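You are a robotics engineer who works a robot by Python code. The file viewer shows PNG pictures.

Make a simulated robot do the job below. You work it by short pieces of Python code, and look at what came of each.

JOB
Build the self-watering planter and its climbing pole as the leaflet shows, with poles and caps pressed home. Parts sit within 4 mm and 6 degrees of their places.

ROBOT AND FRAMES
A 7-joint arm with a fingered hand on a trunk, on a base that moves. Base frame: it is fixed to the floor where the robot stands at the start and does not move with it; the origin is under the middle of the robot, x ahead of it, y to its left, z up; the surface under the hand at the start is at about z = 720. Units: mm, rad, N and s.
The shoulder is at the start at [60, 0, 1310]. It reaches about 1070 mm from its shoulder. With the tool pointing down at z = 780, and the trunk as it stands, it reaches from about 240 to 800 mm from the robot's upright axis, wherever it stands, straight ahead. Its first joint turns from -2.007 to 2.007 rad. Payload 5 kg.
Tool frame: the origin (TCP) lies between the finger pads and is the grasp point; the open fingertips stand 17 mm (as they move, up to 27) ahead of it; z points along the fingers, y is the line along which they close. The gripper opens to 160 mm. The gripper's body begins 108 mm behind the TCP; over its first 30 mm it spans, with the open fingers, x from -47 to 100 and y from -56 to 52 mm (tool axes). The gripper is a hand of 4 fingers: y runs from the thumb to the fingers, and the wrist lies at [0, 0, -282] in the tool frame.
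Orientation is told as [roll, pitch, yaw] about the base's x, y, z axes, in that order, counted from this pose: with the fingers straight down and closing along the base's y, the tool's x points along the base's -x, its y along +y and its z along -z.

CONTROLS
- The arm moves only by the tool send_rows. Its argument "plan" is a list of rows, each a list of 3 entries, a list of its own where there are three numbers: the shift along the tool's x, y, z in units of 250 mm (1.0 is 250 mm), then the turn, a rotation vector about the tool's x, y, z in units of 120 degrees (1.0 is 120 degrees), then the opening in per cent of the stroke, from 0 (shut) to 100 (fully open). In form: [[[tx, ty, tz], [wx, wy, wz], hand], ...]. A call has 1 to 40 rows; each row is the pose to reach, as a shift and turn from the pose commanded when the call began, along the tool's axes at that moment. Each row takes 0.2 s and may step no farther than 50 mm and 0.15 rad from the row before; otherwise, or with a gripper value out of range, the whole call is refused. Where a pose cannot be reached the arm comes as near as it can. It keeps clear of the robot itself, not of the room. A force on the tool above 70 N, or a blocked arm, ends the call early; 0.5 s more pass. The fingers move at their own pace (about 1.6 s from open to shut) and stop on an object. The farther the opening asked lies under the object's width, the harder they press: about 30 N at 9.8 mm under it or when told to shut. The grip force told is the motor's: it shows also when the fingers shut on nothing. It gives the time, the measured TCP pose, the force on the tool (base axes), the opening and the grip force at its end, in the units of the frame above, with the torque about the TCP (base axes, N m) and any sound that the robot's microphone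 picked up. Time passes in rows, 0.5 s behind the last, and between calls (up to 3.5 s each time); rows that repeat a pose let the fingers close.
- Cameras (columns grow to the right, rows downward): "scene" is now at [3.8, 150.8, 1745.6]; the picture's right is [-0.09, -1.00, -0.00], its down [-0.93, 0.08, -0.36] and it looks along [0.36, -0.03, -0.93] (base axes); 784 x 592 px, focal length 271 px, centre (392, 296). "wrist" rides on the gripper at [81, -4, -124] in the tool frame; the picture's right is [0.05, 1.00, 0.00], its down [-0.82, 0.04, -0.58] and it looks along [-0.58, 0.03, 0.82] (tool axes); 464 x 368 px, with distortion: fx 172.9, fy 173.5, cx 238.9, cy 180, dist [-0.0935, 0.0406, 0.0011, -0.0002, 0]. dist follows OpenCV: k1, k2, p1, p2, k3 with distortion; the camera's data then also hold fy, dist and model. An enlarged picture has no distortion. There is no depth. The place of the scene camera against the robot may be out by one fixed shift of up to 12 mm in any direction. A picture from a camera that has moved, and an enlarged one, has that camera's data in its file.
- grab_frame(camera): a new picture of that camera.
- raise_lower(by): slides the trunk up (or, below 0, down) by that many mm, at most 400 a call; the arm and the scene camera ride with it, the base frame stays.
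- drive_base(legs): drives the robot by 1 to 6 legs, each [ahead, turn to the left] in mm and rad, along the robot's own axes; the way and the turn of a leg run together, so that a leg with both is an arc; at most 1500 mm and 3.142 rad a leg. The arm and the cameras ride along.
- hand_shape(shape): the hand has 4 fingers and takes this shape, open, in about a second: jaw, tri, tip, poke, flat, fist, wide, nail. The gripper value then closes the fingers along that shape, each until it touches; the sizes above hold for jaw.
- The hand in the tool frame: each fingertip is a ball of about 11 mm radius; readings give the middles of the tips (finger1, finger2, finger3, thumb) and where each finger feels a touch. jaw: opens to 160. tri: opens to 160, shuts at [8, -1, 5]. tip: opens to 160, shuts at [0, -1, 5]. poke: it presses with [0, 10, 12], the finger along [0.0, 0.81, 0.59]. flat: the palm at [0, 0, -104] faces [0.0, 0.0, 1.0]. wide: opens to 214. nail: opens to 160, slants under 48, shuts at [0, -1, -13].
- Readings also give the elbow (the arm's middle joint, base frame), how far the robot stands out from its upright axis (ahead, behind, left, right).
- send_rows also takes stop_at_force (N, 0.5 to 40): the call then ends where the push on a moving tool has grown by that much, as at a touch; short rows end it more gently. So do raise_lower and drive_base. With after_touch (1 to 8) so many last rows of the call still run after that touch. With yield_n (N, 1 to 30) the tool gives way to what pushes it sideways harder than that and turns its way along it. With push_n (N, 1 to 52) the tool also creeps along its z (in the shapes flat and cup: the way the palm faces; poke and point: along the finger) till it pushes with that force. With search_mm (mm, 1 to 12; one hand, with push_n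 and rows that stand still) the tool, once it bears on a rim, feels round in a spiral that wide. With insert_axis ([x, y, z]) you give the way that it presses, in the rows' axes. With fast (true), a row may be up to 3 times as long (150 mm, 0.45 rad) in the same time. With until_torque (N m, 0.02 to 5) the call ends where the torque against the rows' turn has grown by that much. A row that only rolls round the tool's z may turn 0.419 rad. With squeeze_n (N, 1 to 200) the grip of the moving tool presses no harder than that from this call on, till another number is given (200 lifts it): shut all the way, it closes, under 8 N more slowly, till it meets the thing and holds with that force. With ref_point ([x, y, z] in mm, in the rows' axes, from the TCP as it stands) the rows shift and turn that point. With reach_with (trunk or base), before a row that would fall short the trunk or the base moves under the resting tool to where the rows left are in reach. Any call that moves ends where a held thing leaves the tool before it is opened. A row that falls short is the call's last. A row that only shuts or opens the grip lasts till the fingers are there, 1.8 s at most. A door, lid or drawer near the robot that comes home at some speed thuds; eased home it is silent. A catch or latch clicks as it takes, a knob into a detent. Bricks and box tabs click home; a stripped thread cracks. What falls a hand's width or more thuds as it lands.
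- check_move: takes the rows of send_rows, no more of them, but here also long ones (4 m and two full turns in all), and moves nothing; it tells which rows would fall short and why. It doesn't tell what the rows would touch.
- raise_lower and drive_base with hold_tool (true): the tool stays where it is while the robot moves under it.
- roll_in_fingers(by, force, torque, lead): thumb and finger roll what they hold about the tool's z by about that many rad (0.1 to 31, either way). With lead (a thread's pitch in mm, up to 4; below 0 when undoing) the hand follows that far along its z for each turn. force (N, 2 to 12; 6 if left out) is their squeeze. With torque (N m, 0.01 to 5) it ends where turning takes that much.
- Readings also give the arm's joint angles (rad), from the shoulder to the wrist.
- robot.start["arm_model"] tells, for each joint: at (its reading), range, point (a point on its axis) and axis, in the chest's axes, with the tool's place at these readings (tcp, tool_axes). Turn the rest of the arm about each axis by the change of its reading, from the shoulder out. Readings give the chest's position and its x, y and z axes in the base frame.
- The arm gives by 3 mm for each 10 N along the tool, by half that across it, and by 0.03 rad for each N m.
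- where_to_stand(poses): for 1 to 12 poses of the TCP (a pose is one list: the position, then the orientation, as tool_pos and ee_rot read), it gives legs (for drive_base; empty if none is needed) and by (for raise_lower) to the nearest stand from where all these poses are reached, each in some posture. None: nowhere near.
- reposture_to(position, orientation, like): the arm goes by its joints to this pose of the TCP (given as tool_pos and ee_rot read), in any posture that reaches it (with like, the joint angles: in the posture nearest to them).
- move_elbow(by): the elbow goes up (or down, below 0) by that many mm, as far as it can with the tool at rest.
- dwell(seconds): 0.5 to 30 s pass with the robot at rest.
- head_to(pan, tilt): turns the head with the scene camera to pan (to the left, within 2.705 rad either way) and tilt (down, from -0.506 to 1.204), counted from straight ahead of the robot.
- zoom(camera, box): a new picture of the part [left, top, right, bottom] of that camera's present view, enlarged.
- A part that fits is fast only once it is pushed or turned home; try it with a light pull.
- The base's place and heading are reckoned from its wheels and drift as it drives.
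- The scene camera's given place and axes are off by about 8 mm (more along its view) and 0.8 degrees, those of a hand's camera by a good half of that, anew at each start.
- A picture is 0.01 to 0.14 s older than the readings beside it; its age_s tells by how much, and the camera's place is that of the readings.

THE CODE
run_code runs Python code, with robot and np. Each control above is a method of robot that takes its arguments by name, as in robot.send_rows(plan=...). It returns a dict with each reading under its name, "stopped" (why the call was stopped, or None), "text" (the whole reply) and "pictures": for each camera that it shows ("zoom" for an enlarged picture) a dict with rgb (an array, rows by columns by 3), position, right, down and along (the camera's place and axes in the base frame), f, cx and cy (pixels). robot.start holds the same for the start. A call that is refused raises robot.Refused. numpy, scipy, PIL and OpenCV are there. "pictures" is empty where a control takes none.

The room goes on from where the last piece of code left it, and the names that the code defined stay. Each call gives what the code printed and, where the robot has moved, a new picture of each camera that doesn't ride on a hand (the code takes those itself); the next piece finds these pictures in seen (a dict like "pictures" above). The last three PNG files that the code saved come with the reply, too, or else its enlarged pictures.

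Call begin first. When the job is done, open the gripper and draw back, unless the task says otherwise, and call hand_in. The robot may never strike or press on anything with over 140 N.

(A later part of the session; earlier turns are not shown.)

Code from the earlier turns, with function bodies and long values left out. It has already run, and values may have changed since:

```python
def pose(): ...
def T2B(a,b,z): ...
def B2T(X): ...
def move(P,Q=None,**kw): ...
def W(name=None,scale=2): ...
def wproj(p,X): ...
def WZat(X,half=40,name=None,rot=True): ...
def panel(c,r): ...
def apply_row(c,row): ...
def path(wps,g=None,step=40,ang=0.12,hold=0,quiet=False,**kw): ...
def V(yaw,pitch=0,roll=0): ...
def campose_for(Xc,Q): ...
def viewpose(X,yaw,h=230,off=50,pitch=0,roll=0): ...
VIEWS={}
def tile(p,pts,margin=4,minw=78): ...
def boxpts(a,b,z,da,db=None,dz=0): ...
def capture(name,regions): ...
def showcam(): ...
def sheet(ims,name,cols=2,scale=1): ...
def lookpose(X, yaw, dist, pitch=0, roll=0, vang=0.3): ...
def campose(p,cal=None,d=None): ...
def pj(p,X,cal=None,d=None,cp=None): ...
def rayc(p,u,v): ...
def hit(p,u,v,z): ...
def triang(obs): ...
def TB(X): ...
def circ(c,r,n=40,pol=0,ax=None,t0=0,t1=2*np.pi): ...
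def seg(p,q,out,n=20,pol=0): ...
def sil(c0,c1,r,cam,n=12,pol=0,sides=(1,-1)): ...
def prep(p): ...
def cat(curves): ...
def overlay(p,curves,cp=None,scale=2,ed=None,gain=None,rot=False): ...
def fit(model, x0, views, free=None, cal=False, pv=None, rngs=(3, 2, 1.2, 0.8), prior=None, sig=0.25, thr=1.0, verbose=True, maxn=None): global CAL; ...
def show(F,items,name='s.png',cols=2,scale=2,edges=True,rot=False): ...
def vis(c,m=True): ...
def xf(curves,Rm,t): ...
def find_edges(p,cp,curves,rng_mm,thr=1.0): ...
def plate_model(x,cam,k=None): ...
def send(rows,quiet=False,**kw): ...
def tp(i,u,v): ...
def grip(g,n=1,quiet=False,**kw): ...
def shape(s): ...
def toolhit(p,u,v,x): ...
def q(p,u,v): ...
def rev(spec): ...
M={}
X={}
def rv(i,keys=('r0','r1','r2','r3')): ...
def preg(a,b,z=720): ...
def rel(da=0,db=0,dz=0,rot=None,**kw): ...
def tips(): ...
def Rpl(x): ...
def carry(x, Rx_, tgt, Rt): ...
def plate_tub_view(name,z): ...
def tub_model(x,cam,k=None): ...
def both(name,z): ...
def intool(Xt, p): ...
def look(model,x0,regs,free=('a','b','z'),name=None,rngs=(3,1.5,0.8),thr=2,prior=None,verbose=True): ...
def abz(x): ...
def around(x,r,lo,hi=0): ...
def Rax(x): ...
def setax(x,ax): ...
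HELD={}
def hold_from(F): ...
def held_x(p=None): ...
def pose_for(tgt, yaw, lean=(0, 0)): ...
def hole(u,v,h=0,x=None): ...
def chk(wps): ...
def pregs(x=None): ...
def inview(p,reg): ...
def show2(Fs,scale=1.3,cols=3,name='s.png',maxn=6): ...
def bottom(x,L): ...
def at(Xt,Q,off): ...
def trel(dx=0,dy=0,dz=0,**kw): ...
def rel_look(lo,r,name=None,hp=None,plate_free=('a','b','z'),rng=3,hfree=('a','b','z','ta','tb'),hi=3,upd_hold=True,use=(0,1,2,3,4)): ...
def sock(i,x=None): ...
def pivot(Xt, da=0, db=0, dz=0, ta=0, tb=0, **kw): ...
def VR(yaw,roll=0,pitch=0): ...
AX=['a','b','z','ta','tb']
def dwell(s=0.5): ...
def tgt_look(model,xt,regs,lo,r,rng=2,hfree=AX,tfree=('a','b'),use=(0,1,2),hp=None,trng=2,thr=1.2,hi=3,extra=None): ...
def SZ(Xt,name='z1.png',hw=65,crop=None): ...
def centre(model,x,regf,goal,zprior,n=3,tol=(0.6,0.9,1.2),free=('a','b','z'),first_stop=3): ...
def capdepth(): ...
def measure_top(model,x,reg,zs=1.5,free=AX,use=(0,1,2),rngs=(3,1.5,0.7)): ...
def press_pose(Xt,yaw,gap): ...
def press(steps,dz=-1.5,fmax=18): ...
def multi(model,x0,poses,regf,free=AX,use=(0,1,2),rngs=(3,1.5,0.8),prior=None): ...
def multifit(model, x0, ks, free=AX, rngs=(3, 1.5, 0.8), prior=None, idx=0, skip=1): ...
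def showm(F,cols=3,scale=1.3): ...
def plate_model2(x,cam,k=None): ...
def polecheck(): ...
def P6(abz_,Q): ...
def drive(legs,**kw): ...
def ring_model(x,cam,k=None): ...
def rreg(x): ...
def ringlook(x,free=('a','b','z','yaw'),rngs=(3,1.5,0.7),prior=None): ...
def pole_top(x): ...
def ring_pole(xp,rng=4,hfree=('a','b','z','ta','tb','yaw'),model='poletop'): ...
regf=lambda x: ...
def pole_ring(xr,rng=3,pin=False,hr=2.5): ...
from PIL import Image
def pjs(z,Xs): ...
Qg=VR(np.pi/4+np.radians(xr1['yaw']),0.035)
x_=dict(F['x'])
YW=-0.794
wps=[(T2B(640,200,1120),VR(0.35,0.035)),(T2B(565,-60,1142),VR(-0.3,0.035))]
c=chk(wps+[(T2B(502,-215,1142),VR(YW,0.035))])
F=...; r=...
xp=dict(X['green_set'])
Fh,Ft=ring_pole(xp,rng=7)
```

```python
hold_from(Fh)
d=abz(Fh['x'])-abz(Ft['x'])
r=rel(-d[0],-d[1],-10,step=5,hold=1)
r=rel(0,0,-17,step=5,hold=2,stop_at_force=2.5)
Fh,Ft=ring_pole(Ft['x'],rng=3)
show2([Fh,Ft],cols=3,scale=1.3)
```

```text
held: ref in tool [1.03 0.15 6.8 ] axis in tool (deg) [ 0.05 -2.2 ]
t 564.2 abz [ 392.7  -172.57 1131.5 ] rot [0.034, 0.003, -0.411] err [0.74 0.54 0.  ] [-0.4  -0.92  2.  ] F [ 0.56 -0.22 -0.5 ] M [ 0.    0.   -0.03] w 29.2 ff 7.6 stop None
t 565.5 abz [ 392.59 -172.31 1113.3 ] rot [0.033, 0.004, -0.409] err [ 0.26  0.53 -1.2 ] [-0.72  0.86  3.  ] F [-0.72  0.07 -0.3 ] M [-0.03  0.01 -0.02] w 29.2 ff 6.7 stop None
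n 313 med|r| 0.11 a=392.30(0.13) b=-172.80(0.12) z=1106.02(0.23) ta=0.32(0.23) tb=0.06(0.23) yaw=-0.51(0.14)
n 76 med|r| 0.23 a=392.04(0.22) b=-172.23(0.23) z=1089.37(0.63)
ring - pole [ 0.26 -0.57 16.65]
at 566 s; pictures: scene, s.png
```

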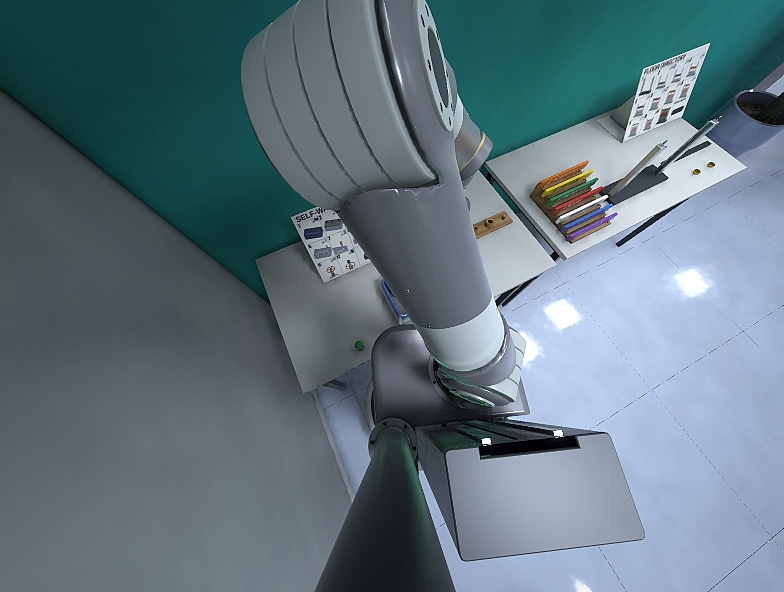

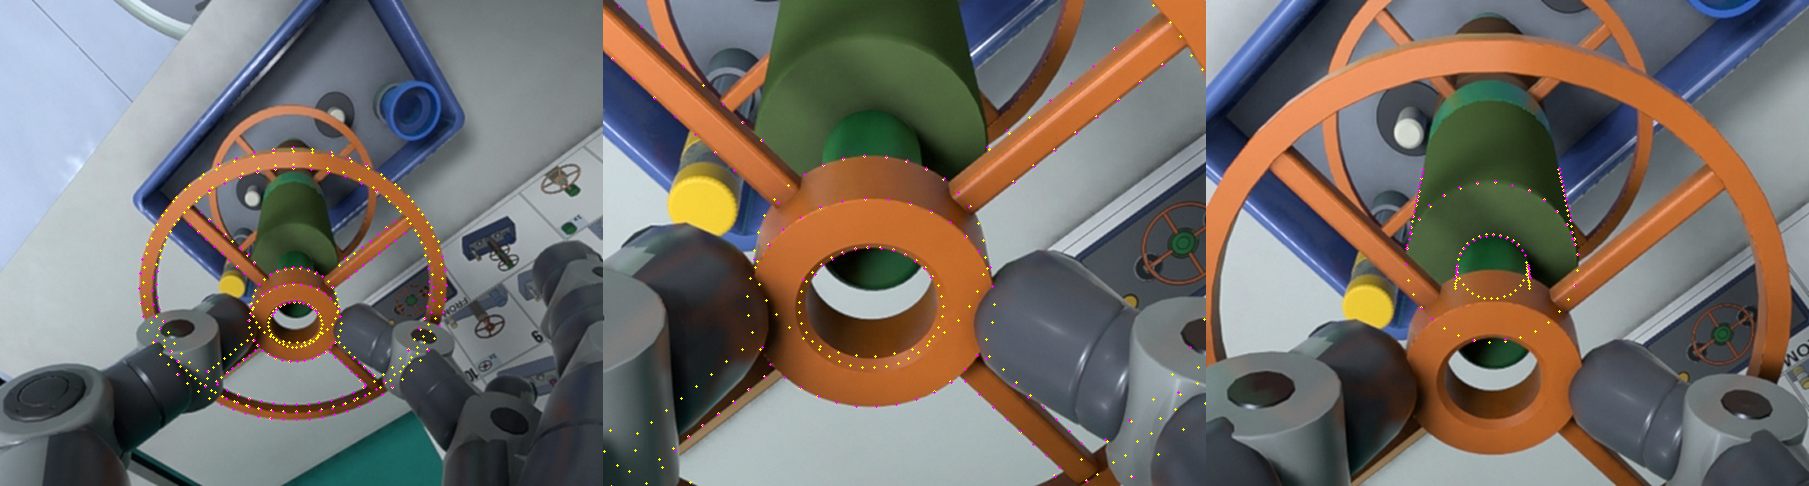

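```python
r=rel(-0.2,0.4,-1,hold=1,quiet=True)
r=rel(0,0,-17,step=1.2,hold=2,stop_at_force=2.2)
if not r['stopped']:
    r=rel(0,0,-17,step=1.5,hold=2,stop_at_force=2.2)
if not r['stopped']:
    r=rel(0,0,-7,step=0.7,hold=2,stop_at_force=2)
Fh,Ft=ring_pole(Ft['x'],rng=3)
show2([Fh,Ft],cols=3,scale=1.3)
```

```text
t 569.6 abz [ 391.05 -171.59 1095.5 ] rot [0.035, 0.004, -0.411] err [-1.25  0.66 -0.67] [ 1.02 -0.17 -0.  ] F [ 0.22 -0.52  0.1 ] M [ 0.01  0.01 -0.01] w 29.2 ff 7.0 stop None
t 572.6 abz [ 390.42 -173.71 1078.6 ] rot [0.034, 0.003, -0.413] err [-1.63 -1.59 -0.44] [-0.5  -0.65 -2.  ] F [ 0.04  0.09 -0.7 ] M [0.01 0.01 0.  ] w 29.2 ff 7.1 stop None
t 574.8 abz [ 391.66 -173.56 1074.2 ] rot [0.036, 0.004, -0.412] err [-0.06 -1.12  2.25] [ 1.83 -0.41 -0.61] F [-0.93 -0.71  0.6 ] M [ 0.02 -0.03  0.  ] w 29.2 ff 6.7 stop stopped in row 9: the force on the tool changed by as much as was asked; the commanded pose now lies on the row's line, as far along as the tool got
   >> stopped in row 9: the force on the tool changed by as much as was asked; the commanded pose now lies on the row's line, as far along as the tool got
n 311 med|r| 0.12 a=391.07(0.12) b=-171.19(0.12) z=1067.16(0.24) ta=-0.03(0.23) tb=-0.02(0.23) yaw=-0.42(0.14)
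n 52 med|r| 0.11 a=390.32(0.29) b=-169.66(0.25) z=1089.19(0.53)
ring - pole [  0.76  -1.53 -22.03]
at 575 s; pictures: scene, s.png
```

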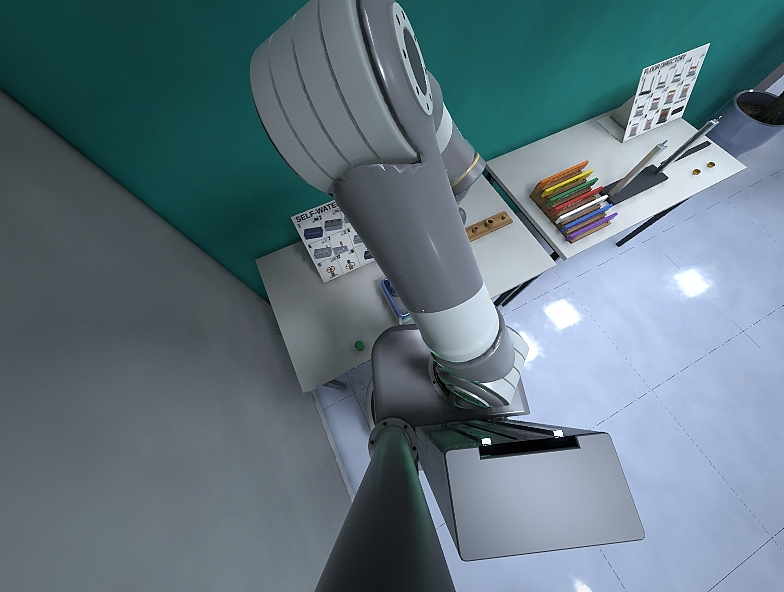

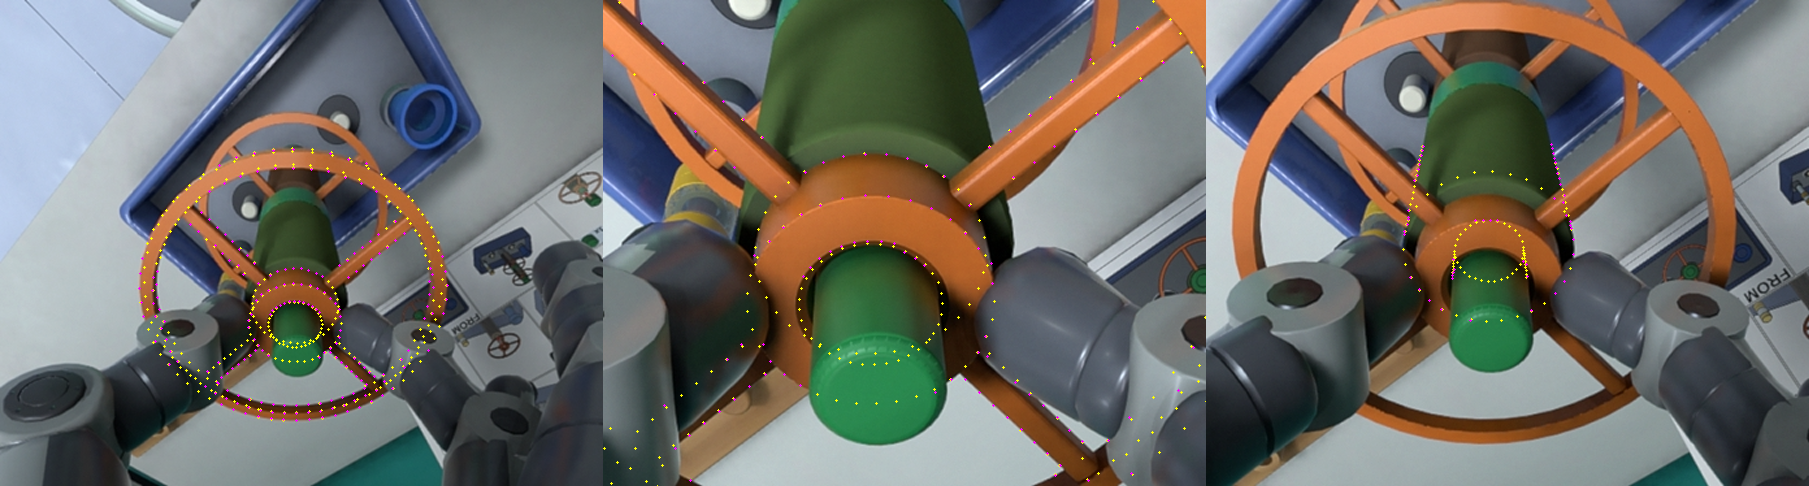

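```python
r=rel(dz=-0.8,hold=3); print(r.get('mean force'))
r=grip(26,3); r=grip(34,3)
r=rel(dz=50,step=6,hold=1,stop_at_force=3)
xr=dict(Fh['x']); xr['z']=1066
F=ringlook(xr,free=('a','b','z','yaw','ta','tb')); X['ring1_set']=dict(F['x'])
show2([F],cols=2,scale=1.6)
```

```text
t 575.7 abz [ 391.66 -173.56 1073.8 ] rot [0.036, 0.002, -0.412] err [0.  0.  0.4] [-0.8  -1.83  0.  ] F [-0.98 -0.04  2.1 ] M [0.01 0.05 0.  ] w 29.2 ff 6.4 stop None
[-0.47, 0.15, 2.11]
t 577.4 abz [ 391.13 -173.56 1073.  ] rot [0.036, 0.004, -0.412] err [-0.54 -0.   -0.6 ] [ 0.4   0.92 -0.  ] F [-0.33  0.24 -0.3 ] M [0.04 0.01 0.  ] w 40.2 ff 0.2 stop None
t 578.6 abz [ 391.13 -173.56 1073.  ] rot [0.036, 0.004, -0.412] err [-0.36 -0.   -0.4 ] [0.27 0.61 0.  ] F [ 0.65  0.28 -0.8 ] M [ 0.02 -0.01 -0.03] w 52.8 ff 0.1 stop None
t 580.9 abz [ 390.42 -171.01 1123.4 ] rot [0.036, 0.002, -0.412] err [-0.98  2.54  0.1 ] [-0.6  -1.37  0.  ] F [-0.17  0.39 -0.7 ] M [ 0.01 -0.04  0.  ] w 52.8 ff 0.1 stop None
n 342 med|r| 0.12 a=391.64(0.11) b=-171.57(0.11) z=1067.72(0.30) yaw=-0.43(0.12) ta=-0.05(0.26) tb=0.27(0.24)
  in tool [ 0.05 -1.84 55.38]
at 581 s; pictures: scene, s.png
```

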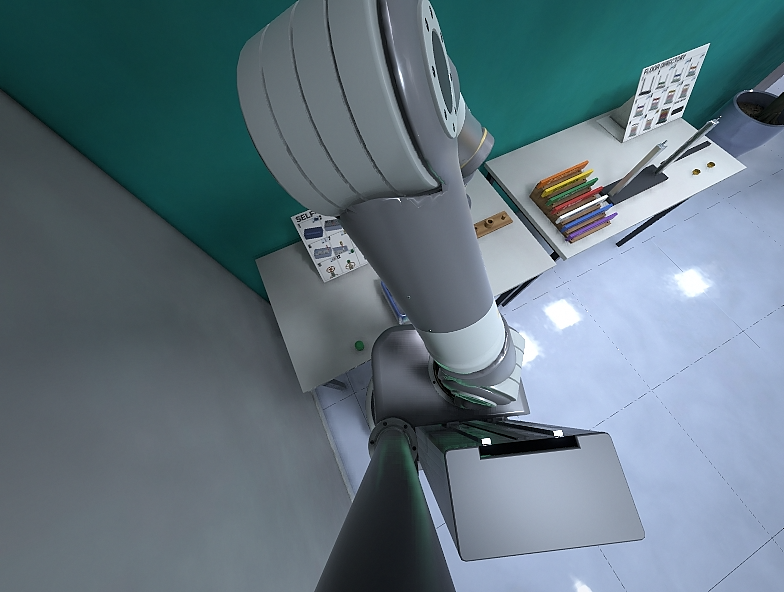

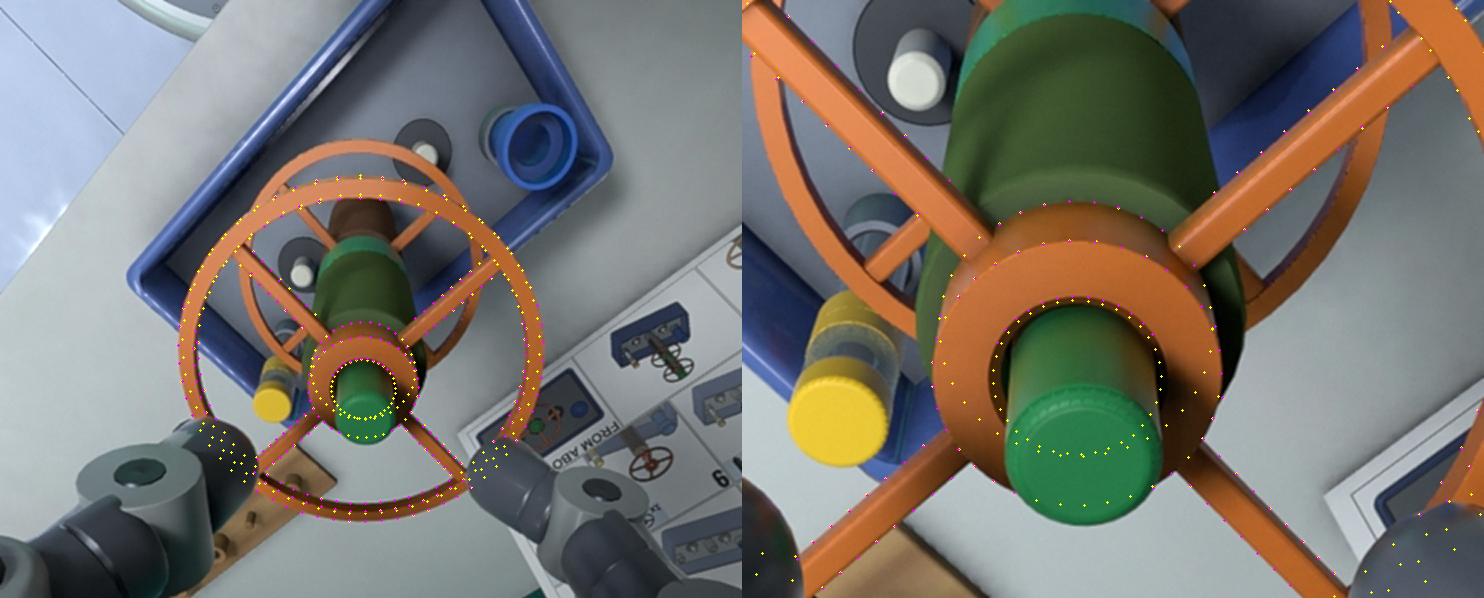

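```python
r=rel(dz=25,step=25)
Qc=VR(0.0,0.03)
wps=[(T2B(420,20,1140),VR(-0.4,0.03)),(T2B(390,150,1060),Qc),(T2B(325,160,860),Qc)]
c=chk(wps+[(T2B(310,160,742),Qc)])
if 'every row is in reach' in c['text']:
    r=path(wps,step=28,ang=0.09,hold=2); print(r['joint angles'],B2T(r['elbow']))
    p=W('w1.png')
```

```text
t 581.6 abz [ 392.22 -172.7  1148.7 ] rot [0.036, 0.002, -0.412] err [1.02 0.35 0.38] [-0.48 -1.1  -0.  ] F [0.07 0.19 0.2 ] M [-0.    0.02  0.  ] w 52.8 ff 0.0 stop None
every row is in reach
fingertips at the last pose, as now bent (base frame): [[154.0, 367.0, 760.0], [214.0, 298.0, 736.0], [210.0, 390.0, 760.0], [243.0, 226.0, 737.0]]
t 586.3 abz [324.38 160.53 859.1 ] rot [0.027, 0.0, 0.378] err [-0.62  0.53 -0.9 ] [-2.79 -1.11 -2.  ] F [-0.28  0.11 -0.3 ] M [ 0.05  0.01 -0.03] w 52.8 ff 0.1 stop None
[-1.433, 0.934, -0.438, 2.379, -1.105, -0.454, 0.52] [ 235.18  256.14 1514.2 ]
at 586 s; pictures: scene, w1.png
```

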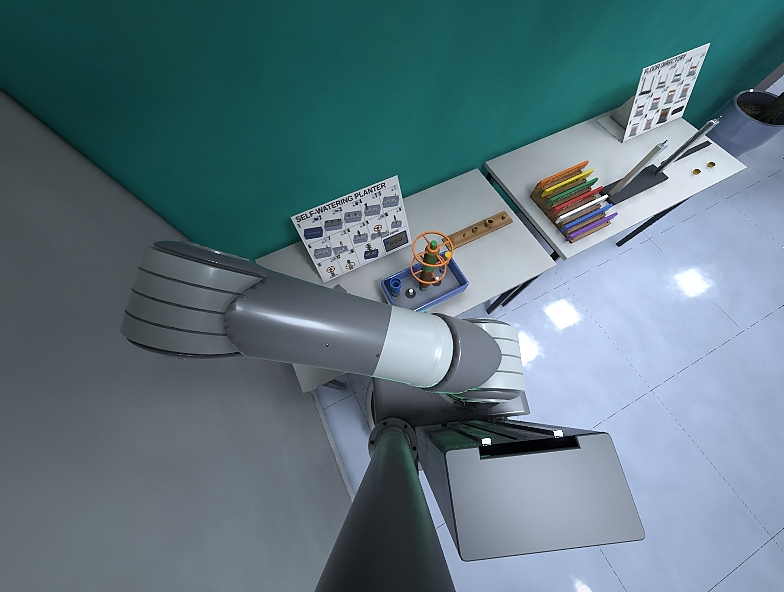

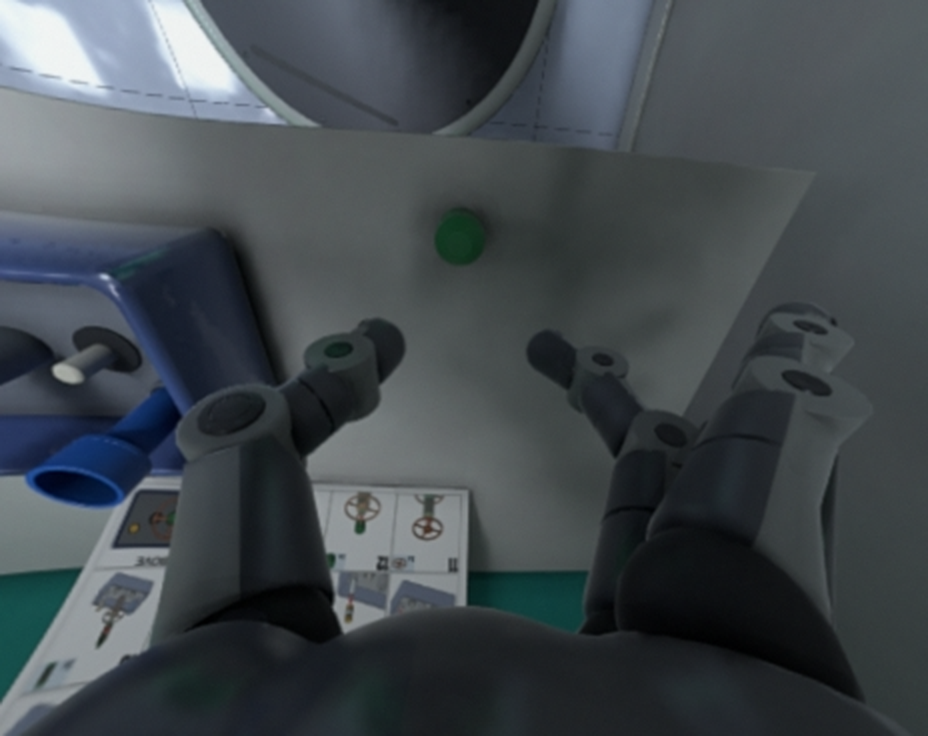

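```python
print(hit(p,460/2,237/2,745))
reg=boxpts(310,158,720,28,28,45)
va=capture('capA',[reg])
r=move(T2B(262,160,800),Qc,step=15,hold=2,stop_at_force=3)
vb=capture('capB',[reg])
r=move(T2B(310,158,800),Qc,step=15,hold=2,stop_at_force=3)
vc=capture('capC',[reg])
ims=[Image.fromarray(v['tiles'][0]['rgb']).resize((696,552),Image.LANCZOS) for v in (va,vb,vc)]
o=Image.new('RGB',(696*3,552)); [o.paste(im,(696*i,0)) for i,im in enumerate(ims)]; o.save('s.png')
```

```text
[303.88 154.91 745.  ]
t 590.5 abz [261.12 160.39 798.8 ] rot [0.027, 0.001, 0.378] err [-0.88  0.39 -1.2 ] [-3.16 -0.18 -2.  ] F [0.19 1.   0.  ] M [ 0.04  0.01 -0.02] w 52.8 ff 0.1 stop None
t 593.0 abz [309.94 158.87 799.4 ] rot [0.027, 0.001, 0.378] err [-0.06  0.87 -0.6 ] [-3.16 -0.18 -2.  ] F [ 0.3  0.2 -0.6] M [ 0.01 -0.   -0.03] w 52.8 ff 0.1 stop None
at 593 s; pictures: scene
```

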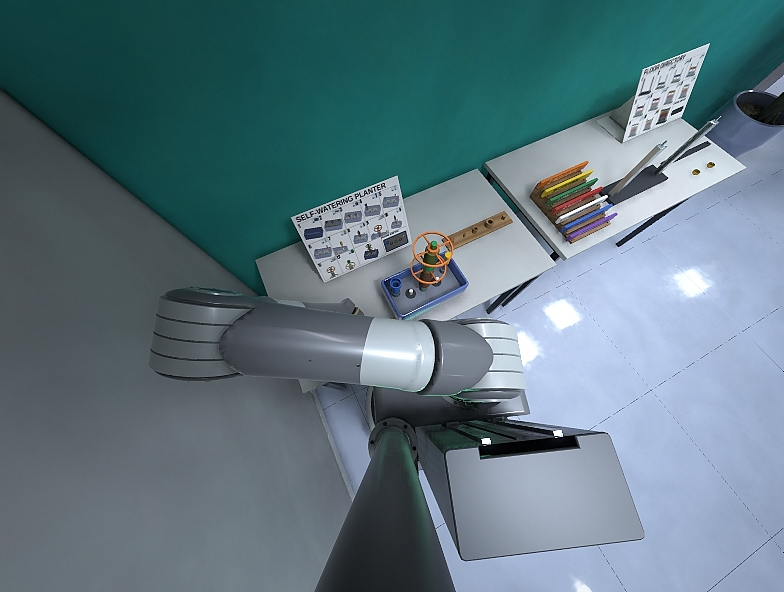

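```python
ims=[Image.fromarray(v['tiles'][0]['rgb']).resize((630,500),Image.LANCZOS) for v in (va,vb,vc)]
o=Image.new('RGB',(630*3,500)); [o.paste(im,(630*i,0)) for i,im in enumerate(ims)]; o.save('s.png')
print(X['ycap'])
```

```text
{'a': np.float64(307.25689118456586), 'b': np.float64(-466.6640635524502), 'z': 777.4, 'r': np.float64(12.108176681338833), 'L': 57, 'h1': 14.8, 'h2': 35.2, 'h3': 45.7, 'ta': 0, 'tb': 0}
at 593 s; pictures: s.png
```

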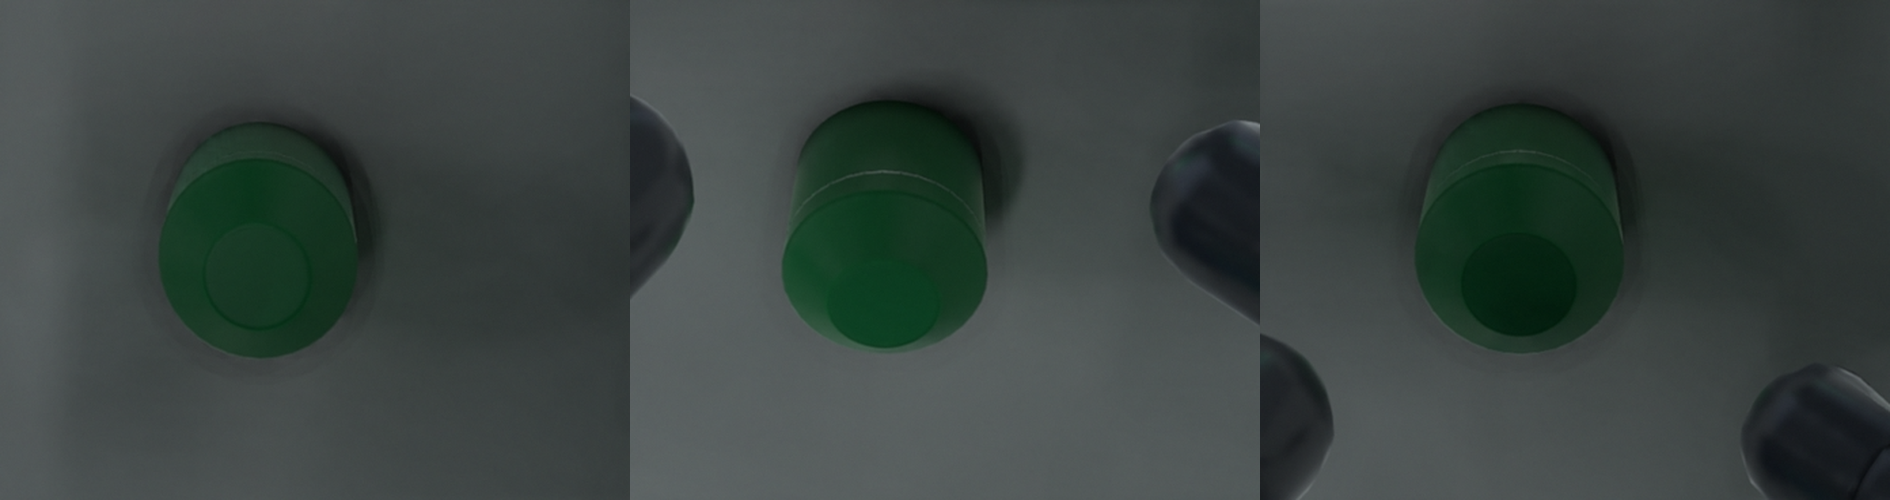

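```python
M['gcap']=rev(lambda x:[('r',0,x['rt'],'all'),('r',-x['hc'],x['R'],'all'),('c',-x['L']+2,-x['hc']-2,x['R'],12),('r',-x['L'],x['R'],'near')])
def tpx(t,u,v): return u*t['rgb'].shape[1]/630, v*t['rgb'].shape[0]/500
xc=dict(a=303.5,b=155,z=758,rt=9,hc=8,R=17,L=37.6,ta=0,tb=0)
views={k:VIEWS[k]['tiles'] for k in ('capA','capB','capC')}
ims=[]
for k in views:
    p_=views[k][0]; cp=campose(p_); ims.append(overlay(p_,M['gcap'](xc,B2T(cp[0]),k),cp,1.3))
sheet(ims,'s.png',3)
```

```text
at 593 s; pictures: s.png
```

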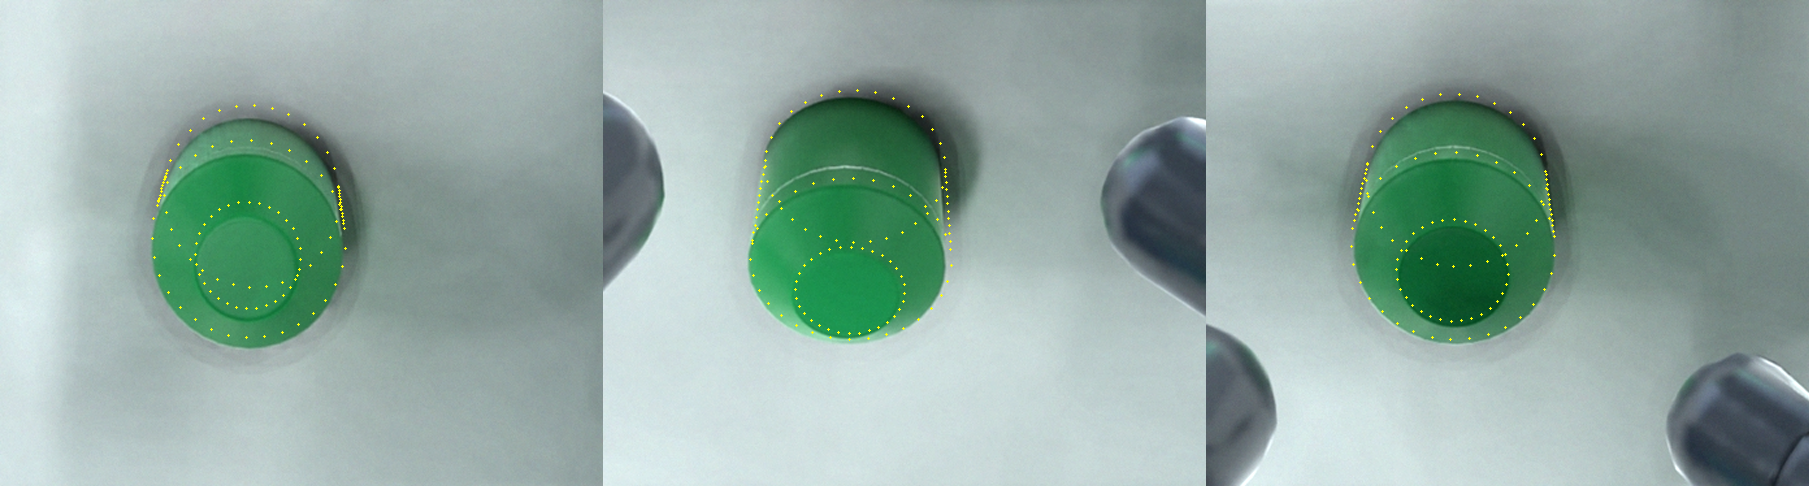

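```python
def gc_tab(x,cam,k=None):
    y=dict(x); y['z']=720.4+x['L']; return M['gcap'](y,cam,k)
xc.update(a=304.6)
Fc=fit(gc_tab,xc,views,free=['a','b','rt','hc','R','L'],pv=(1.0,0.002),rngs=(2.5,1.5,0.8,0.5),thr=1.0)
print(Fc['D'])
show(Fc,[(k,0) for k in views],cols=3,scale=1.3)
```

```text
n 289 med|r| 0.06 a=305.03(0.71) b=154.82(0.63) rt=9.06(0.08) hc=8.31(0.30) R=16.86(0.09) L=37.67(0.44)
{'capA': array([-0.03, -0.58,  0.09,  0.  ,  0.  ,  0.  ]), 'capB': array([ 0.43,  0.31, -0.4 , -0.  ,  0.  , -0.  ]), 'capC': array([-0.39,  0.35,  0.19, -0.  , -0.  ,  0.  ])}
at 593 s; pictures: s.png
```

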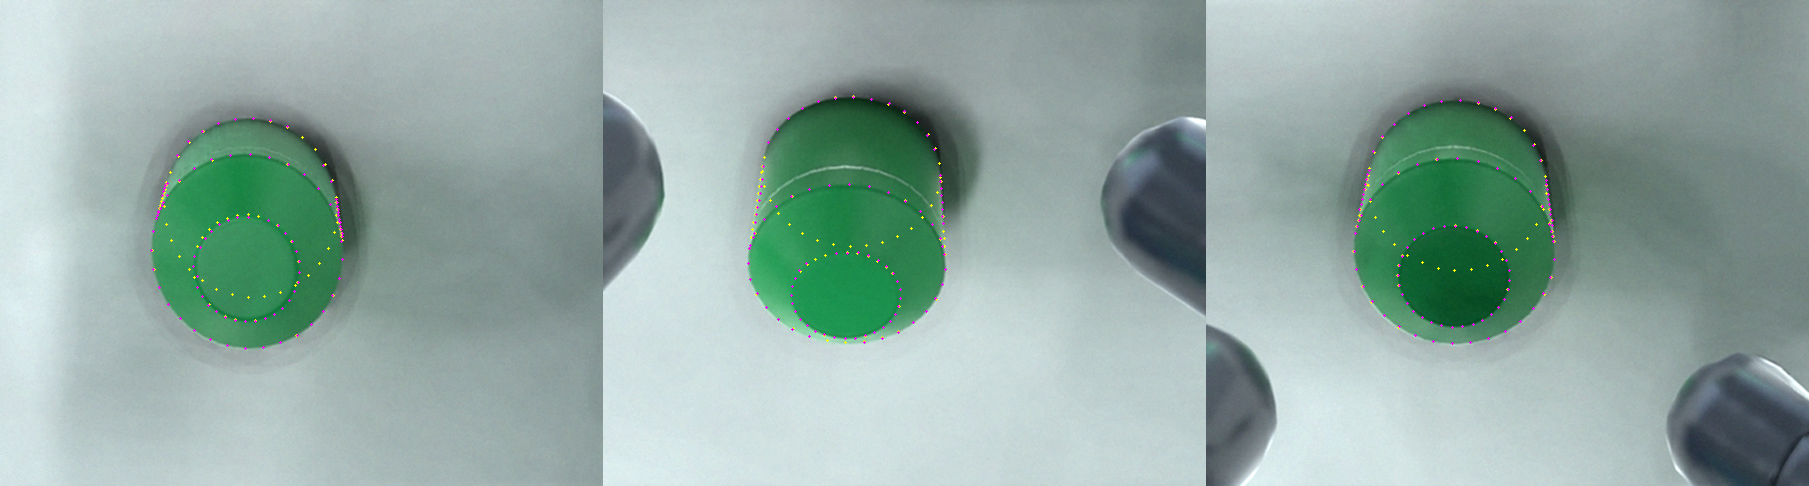

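```python
xc=dict(Fc['x']); xc['z']=720.4+xc['L']; X['gcap']=dict(xc)
Qc=VR(0.0,0.033); gc=np.array([0.6,0.1,-12.5])
regc=lambda x: around(x,24,40,3)
P,_=at(abz(xc)+[0,0,38],Qc,gc)
r=move(P,Qc,step=8,hold=1,stop_at_force=3)
F,d=centre(M['gcap'],xc,regc,gc,758.1,tol=(0.5,0.9,1.2))
print(d); show2([F],cols=1,scale=1.6)
```

```text
t 594.3 abz [304.39 155.49 784.3 ] rot [0.033, -0.002, 0.378] err [-1.24  0.35  0.72] [ 0.74 -1.86 -2.  ] F [-0.46  0.19  1.  ] M [-0.01 -0.01 -0.01] w 52.8 ff 0.0 stop None
n 101 med|r| 0.05 a=306.28(0.27) b=154.14(0.09) z=758.23(0.50)
in tool [-0.29 -1.34 26.12]
t 596.4 abz [307.04 154.86 745.5 ] rot [0.033, -0.002, 0.378] err [ 0.76 -0.18  0.43] [ 0.59 -1.49 -1.6 ] F [-0.48 -0.13 -0.4 ] M [ 0.02  0.01 -0.03] w 52.8 ff 0.2 stop None
n 98 med|r| 0.07 a=304.77(0.30) b=154.84(0.09) z=757.61(0.45)
in tool [  1.09   0.41 -12.98]
[ 0.49  0.31 -0.48]
at 596 s; pictures: scene, s.png
```

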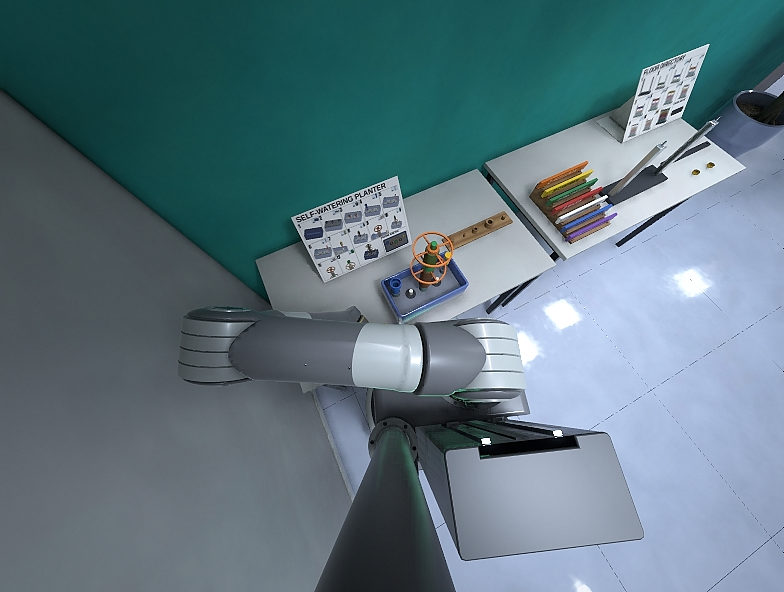

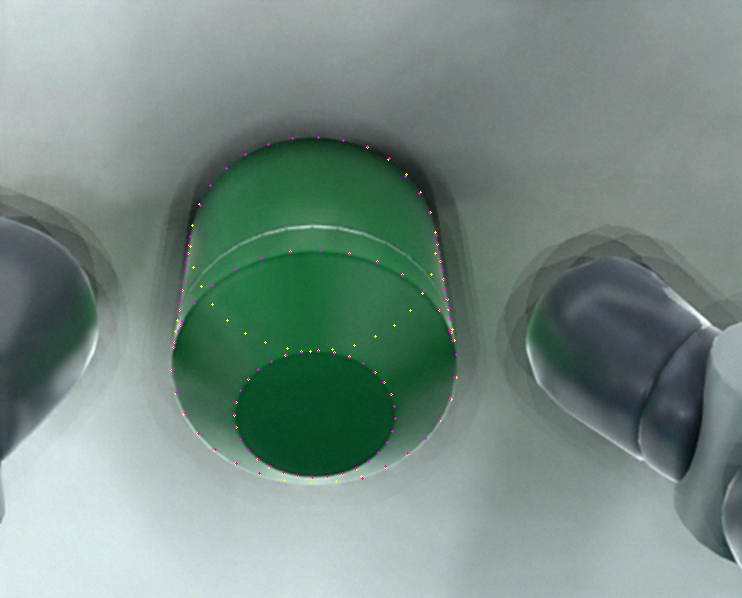

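```python
r=grip(0,12,squeeze_n=7); print(r['fingertips'],[l for l in r['text'].split('\n') if 'touch' in l],r.get('mean force'))
r=rel(dz=20,step=2.5,hold=2,stop_at_force=5)
x_=dict(F['x']); x_['z']+=20
F=look(M['gcap'],x_,[regc(x_)],free=AX,rngs=(3,1.5,0.7),prior=dict(z=(x_['z'],1.2))); hold_from(F)
show2([F],cols=1,scale=1.6)
```

```text
t 600.0 abz [307.04 154.86 745.5 ] rot [0.033, -0.002, 0.378] err [ 0.61 -0.15  0.34] [ 0.47 -1.19 -1.28] F [ 0.63 -0.04  0.  ] M [-0.02 -0.01 -0.01] w 28.5 ff 6.6 stop None
[[29.6, 94.7, 3.3], [-0.1, 24.0, 6.4], [-30.0, 94.5, 5.1], [0.6, -27.7, 4.3]] ['touch: [-, [2.4, 16.2, 5.9], -, [-0.8, -18.0, 5.4]]'] [0.12, -0.09, 0.07]
t 602.1 abz [305.43 154.32 764.  ] rot [0.033, -0.002, 0.378] err [-1.13 -0.66 -1.23] [ 0.38 -0.95 -1.02] F [-0.19  0.07 -0.6 ] M [-0.01  0.    0.05] w 28.5 ff 6.9 stop None
n 90 med|r| 0.05 a=305.62(0.42) b=154.82(0.17) z=778.17(0.56) ta=0.29(0.53) tb=-0.74(0.48)
  held: ref in tool [  0.64  -0.4  -12.83] axis in tool (deg) [ 0.46 -1.14]
at 602 s; pictures: scene, s.png
```

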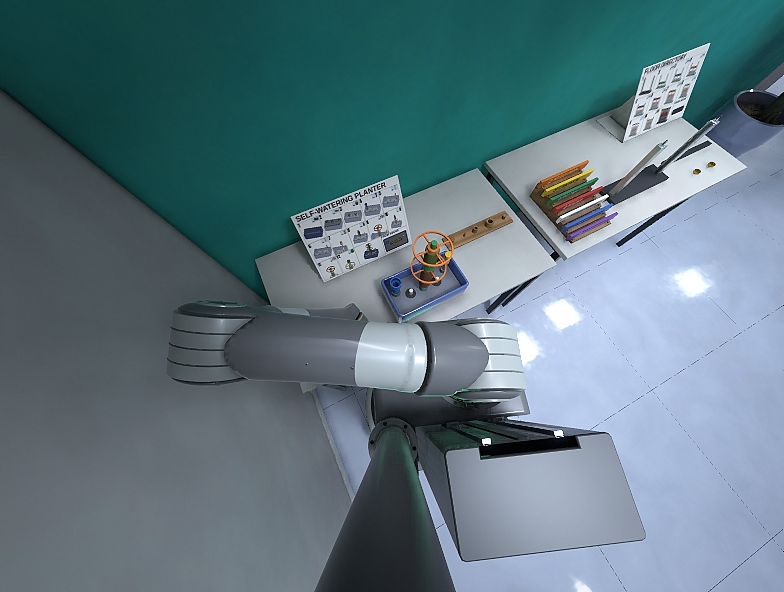

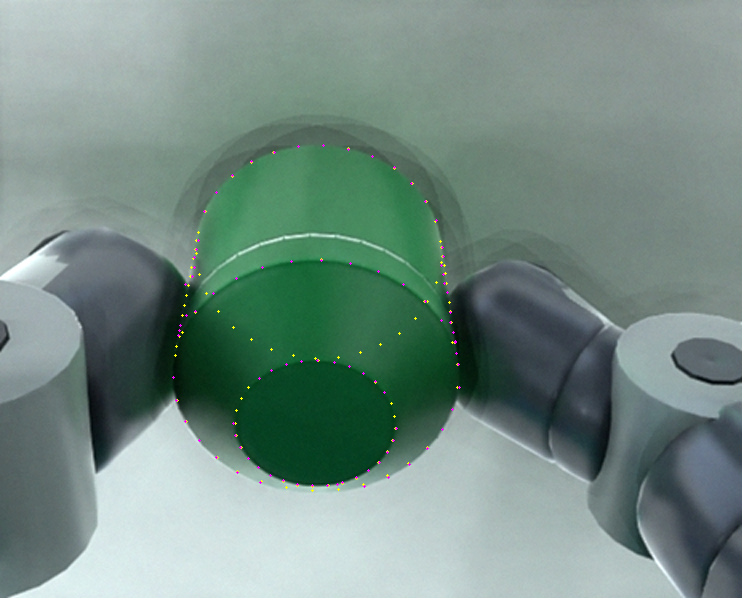

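```python
Lc=xc['L']
Pt,Qt=pose_for([391.5,-171.7,1089.5+Lc+30],YW)
w1=[(T2B(325,160,860),Qc),(T2B(390,150,1070),Qc)]
w2=[(T2B(420,20,1148),VR(-0.4,0.03)),(Pt,Qt)]
c=chk(w1+w2+[(Pt-[0,0,58],Qt)])
if 'every row is in reach' in c['text']:
    r=path(w1,step=20,ang=0.07); r=path(w2,step=18,ang=0.06,hold=2); print(r['joint angles'])
def cap_ring(xr,rng=3,hr=2.5,pin=False):
    name='v%d'%len(VIEWS); p=W(); xh=held_x(p)
    v=capture(name,[regc(xh),around(xr,63,14,2),around(xr,22,14,26)]); T_=v['tiles']
    Fh=fit(HELD['model'],xh,{name:T_[:1]},free=list(AX),rngs=(hr,1.2,0.7),thr=1.5,prior=dict(z=(xh['z'],0.5),ta=(xh['ta'],1.0),tb=(xh['tb'],1.0))); Fh['p']=T_[0]; Fh['name']=name
    Fr=fit(ring_model,xr,{name:T_[1:]},free=['a','b','z','yaw'],rngs=(rng,2,1,0.6),thr=2.5); Fr['name']=name; Fr['p']=T_[1]
    out=[Fh,Fr]
    if pin:
        xp=dict(a=Fr['x']['a'],b=Fr['x']['b'],z=Fr['x']['z']+23.0,r=8.8)
        Fp=fit(M['pintop'],xp,{name:T_[2:]},free=['a','b'],rngs=(2,1,0.6),thr=2); Fp['name']=name; out.append(Fp)
        print('pin - ring',abz(Fp['x'])-abz(Fr['x']))
    ft=bottom(Fh['x'],Fh['x']['L']); print('foot - ring',ft-abz(Fr['x']),'tilt',Fh['x']['ta'],Fh['x']['tb'])
    hold_from(Fh)
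    return out
xr=dict(X['ring1_set']); xr['ta']=xr['tb']=0
Fs=cap_ring(xr,rng=4,pin=True); show2(Fs,cols=2,scale=1.5)
```

```text
every row is in reach
fingertips at the last pose, as now bent (base frame): [[440.0, 86.0, 1084.0], [439.0, 9.0, 1081.0], [495.0, 61.0, 1083.0], [418.0, -39.0, 1082.0]]
t 606.0 abz [ 391.05  150.05 1070.2 ] rot [0.033, -0.002, 0.378] err [1.05 0.05 0.2 ] [ 0.74 -1.86 -2.  ] F [ 0.26 -0.43 -0.5 ] M [-0.   -0.01  0.02] w 28.3 ff 6.5 stop None
t 610.7 abz [ 394.15 -172.18 1143.4 ] rot [0.014, -0.007, -0.41] err [ 1.67 -0.41 -0.96] [-4.99  3.27  4.04] F [-0.04 -0.63 -1.1 ] M [ 0.06 -0.   -0.02] w 29.2 ff 6.7 stop None
[-1.227, 0.389, -1.4, 2.32, -2.334, -0.958, 1.674]
n 96 med|r| 0.15 a=393.49(0.26) b=-171.14(0.26) z=1156.43(0.40) ta=1.04(0.52) tb=0.88(0.48)
n 325 med|r| 0.12 a=389.76(0.09) b=-172.17(0.09) z=1066.61(0.25) yaw=-0.36(0.11)
n 32 med|r| 0.09 a=388.76(0.23) b=-170.20(0.23)
pin - ring [-1.    1.97 23.  ]
foot - ring [ 3.04  0.45 52.16] tilt 1.0384367326750037 0.8775353785401482
  held: ref in tool [  0.3    0.69 -13.04] axis in tool (deg) [ 0.53 -2.09]
at 611 s; pictures: scene, s.png
```

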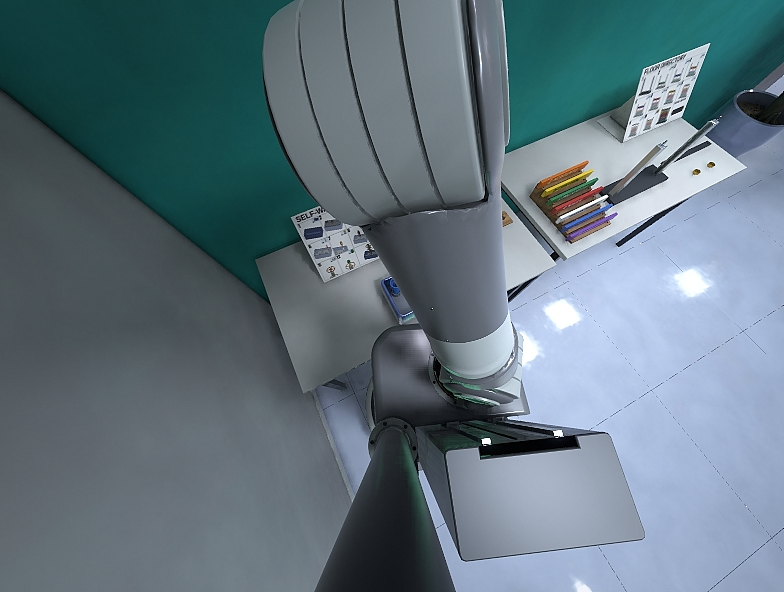

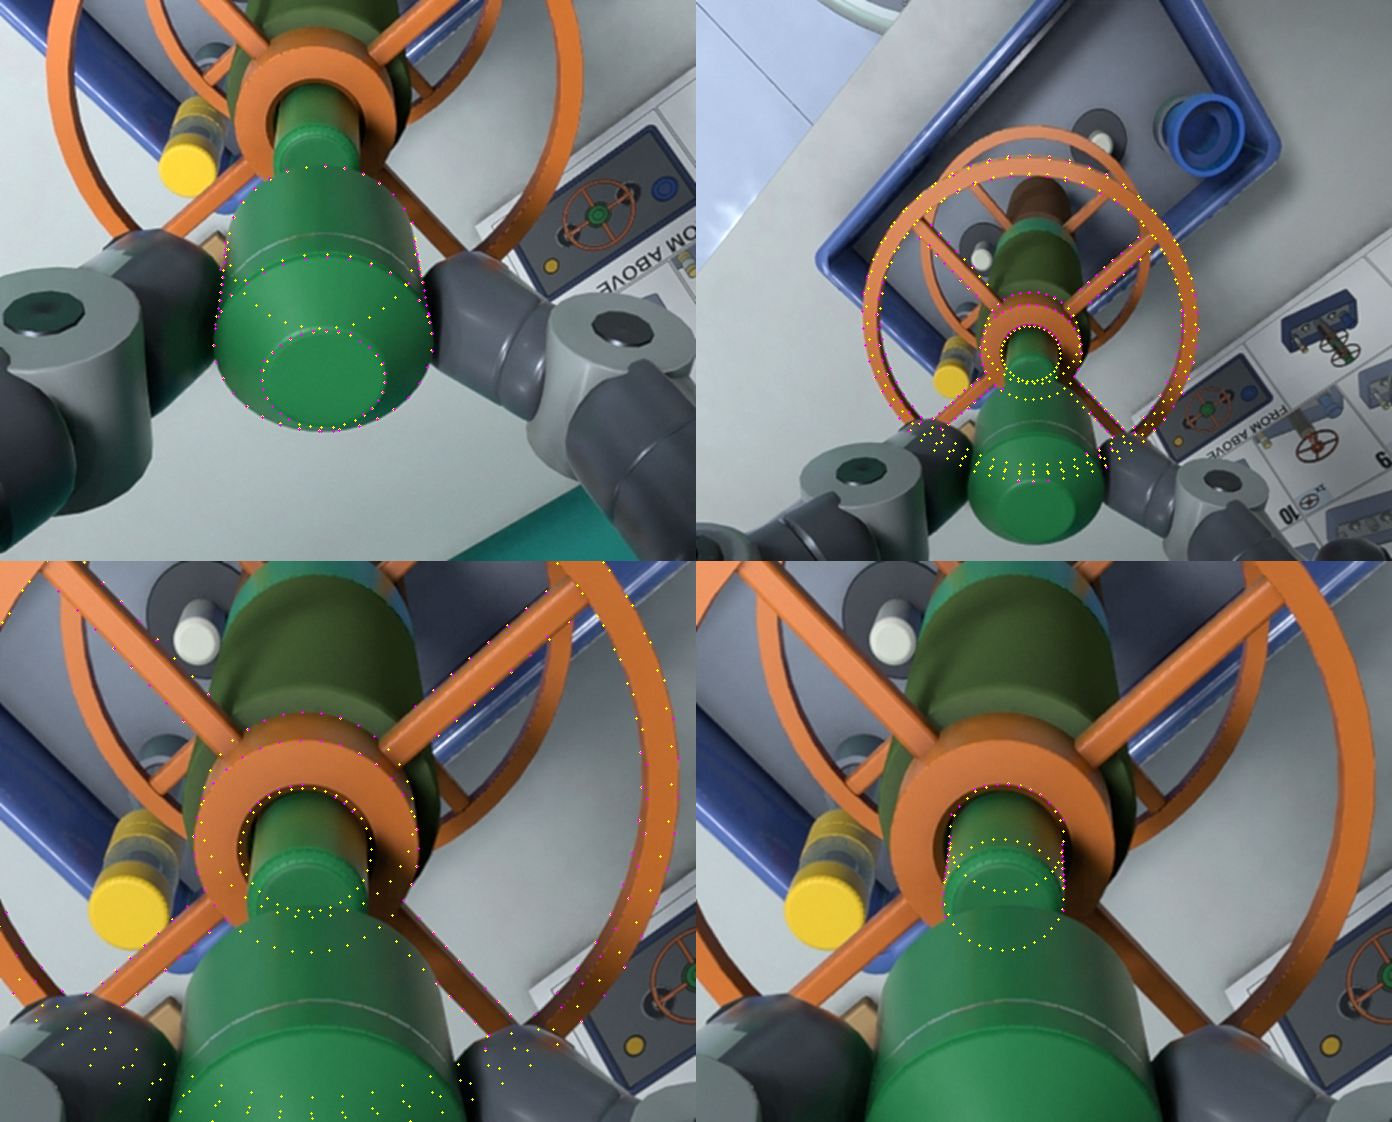

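```python
Fh,Fr=Fs[:2]; ft=bottom(Fh['x'],Lc); d=ft-abz(Fr['x'])
r=pivot(ft,-d[0],-d[1]+0.3,-10,ta=-Fh['x']['ta']*0.8,tb=-Fh['x']['tb']*0.8,step=5,hold=1)
r=rel(0,0,-14,step=4,hold=2,stop_at_force=2.2)
Fs=cap_ring(Fr['x'],rng=3); show2(Fs,cols=3,scale=1.3)
```

```text
t 611.6 abz [ 391.14 -172.7  1133.8 ] rot [0.038, -0.006, -0.408] err [ 1.74 -0.39 -0.36] [1.63 2.82 5.34] F [-0.59  0.13  0.4 ] M [-0.01  0.03 -0.01] w 29.2 ff 6.6 stop None
t 613.0 abz [ 390.83 -173.22 1119.9 ] rot [0.038, -0.006, -0.408] err [ 1.08 -0.83 -0.19] [1.31 2.26 4.27] F [-0.72 -0.46  0.3 ] M [-0.02 -0.01 -0.01] w 29.2 ff 7.3 stop None
n 94 med|r| 0.12 a=391.36(0.27) b=-172.30(0.25) z=1132.75(0.40) ta=0.33(0.49) tb=-0.02(0.49)
n 304 med|r| 0.12 a=391.40(0.11) b=-172.55(0.09) z=1067.22(0.24) yaw=-0.34(0.13)
foot - ring [-0.25  0.26 27.86] tilt 0.32922883159953314 -0.016411097791856073
  held: ref in tool [  0.52   0.79 -13.25] axis in tool (deg) [ 0.55 -2.26]
at 613 s; pictures: scene, s.png
```

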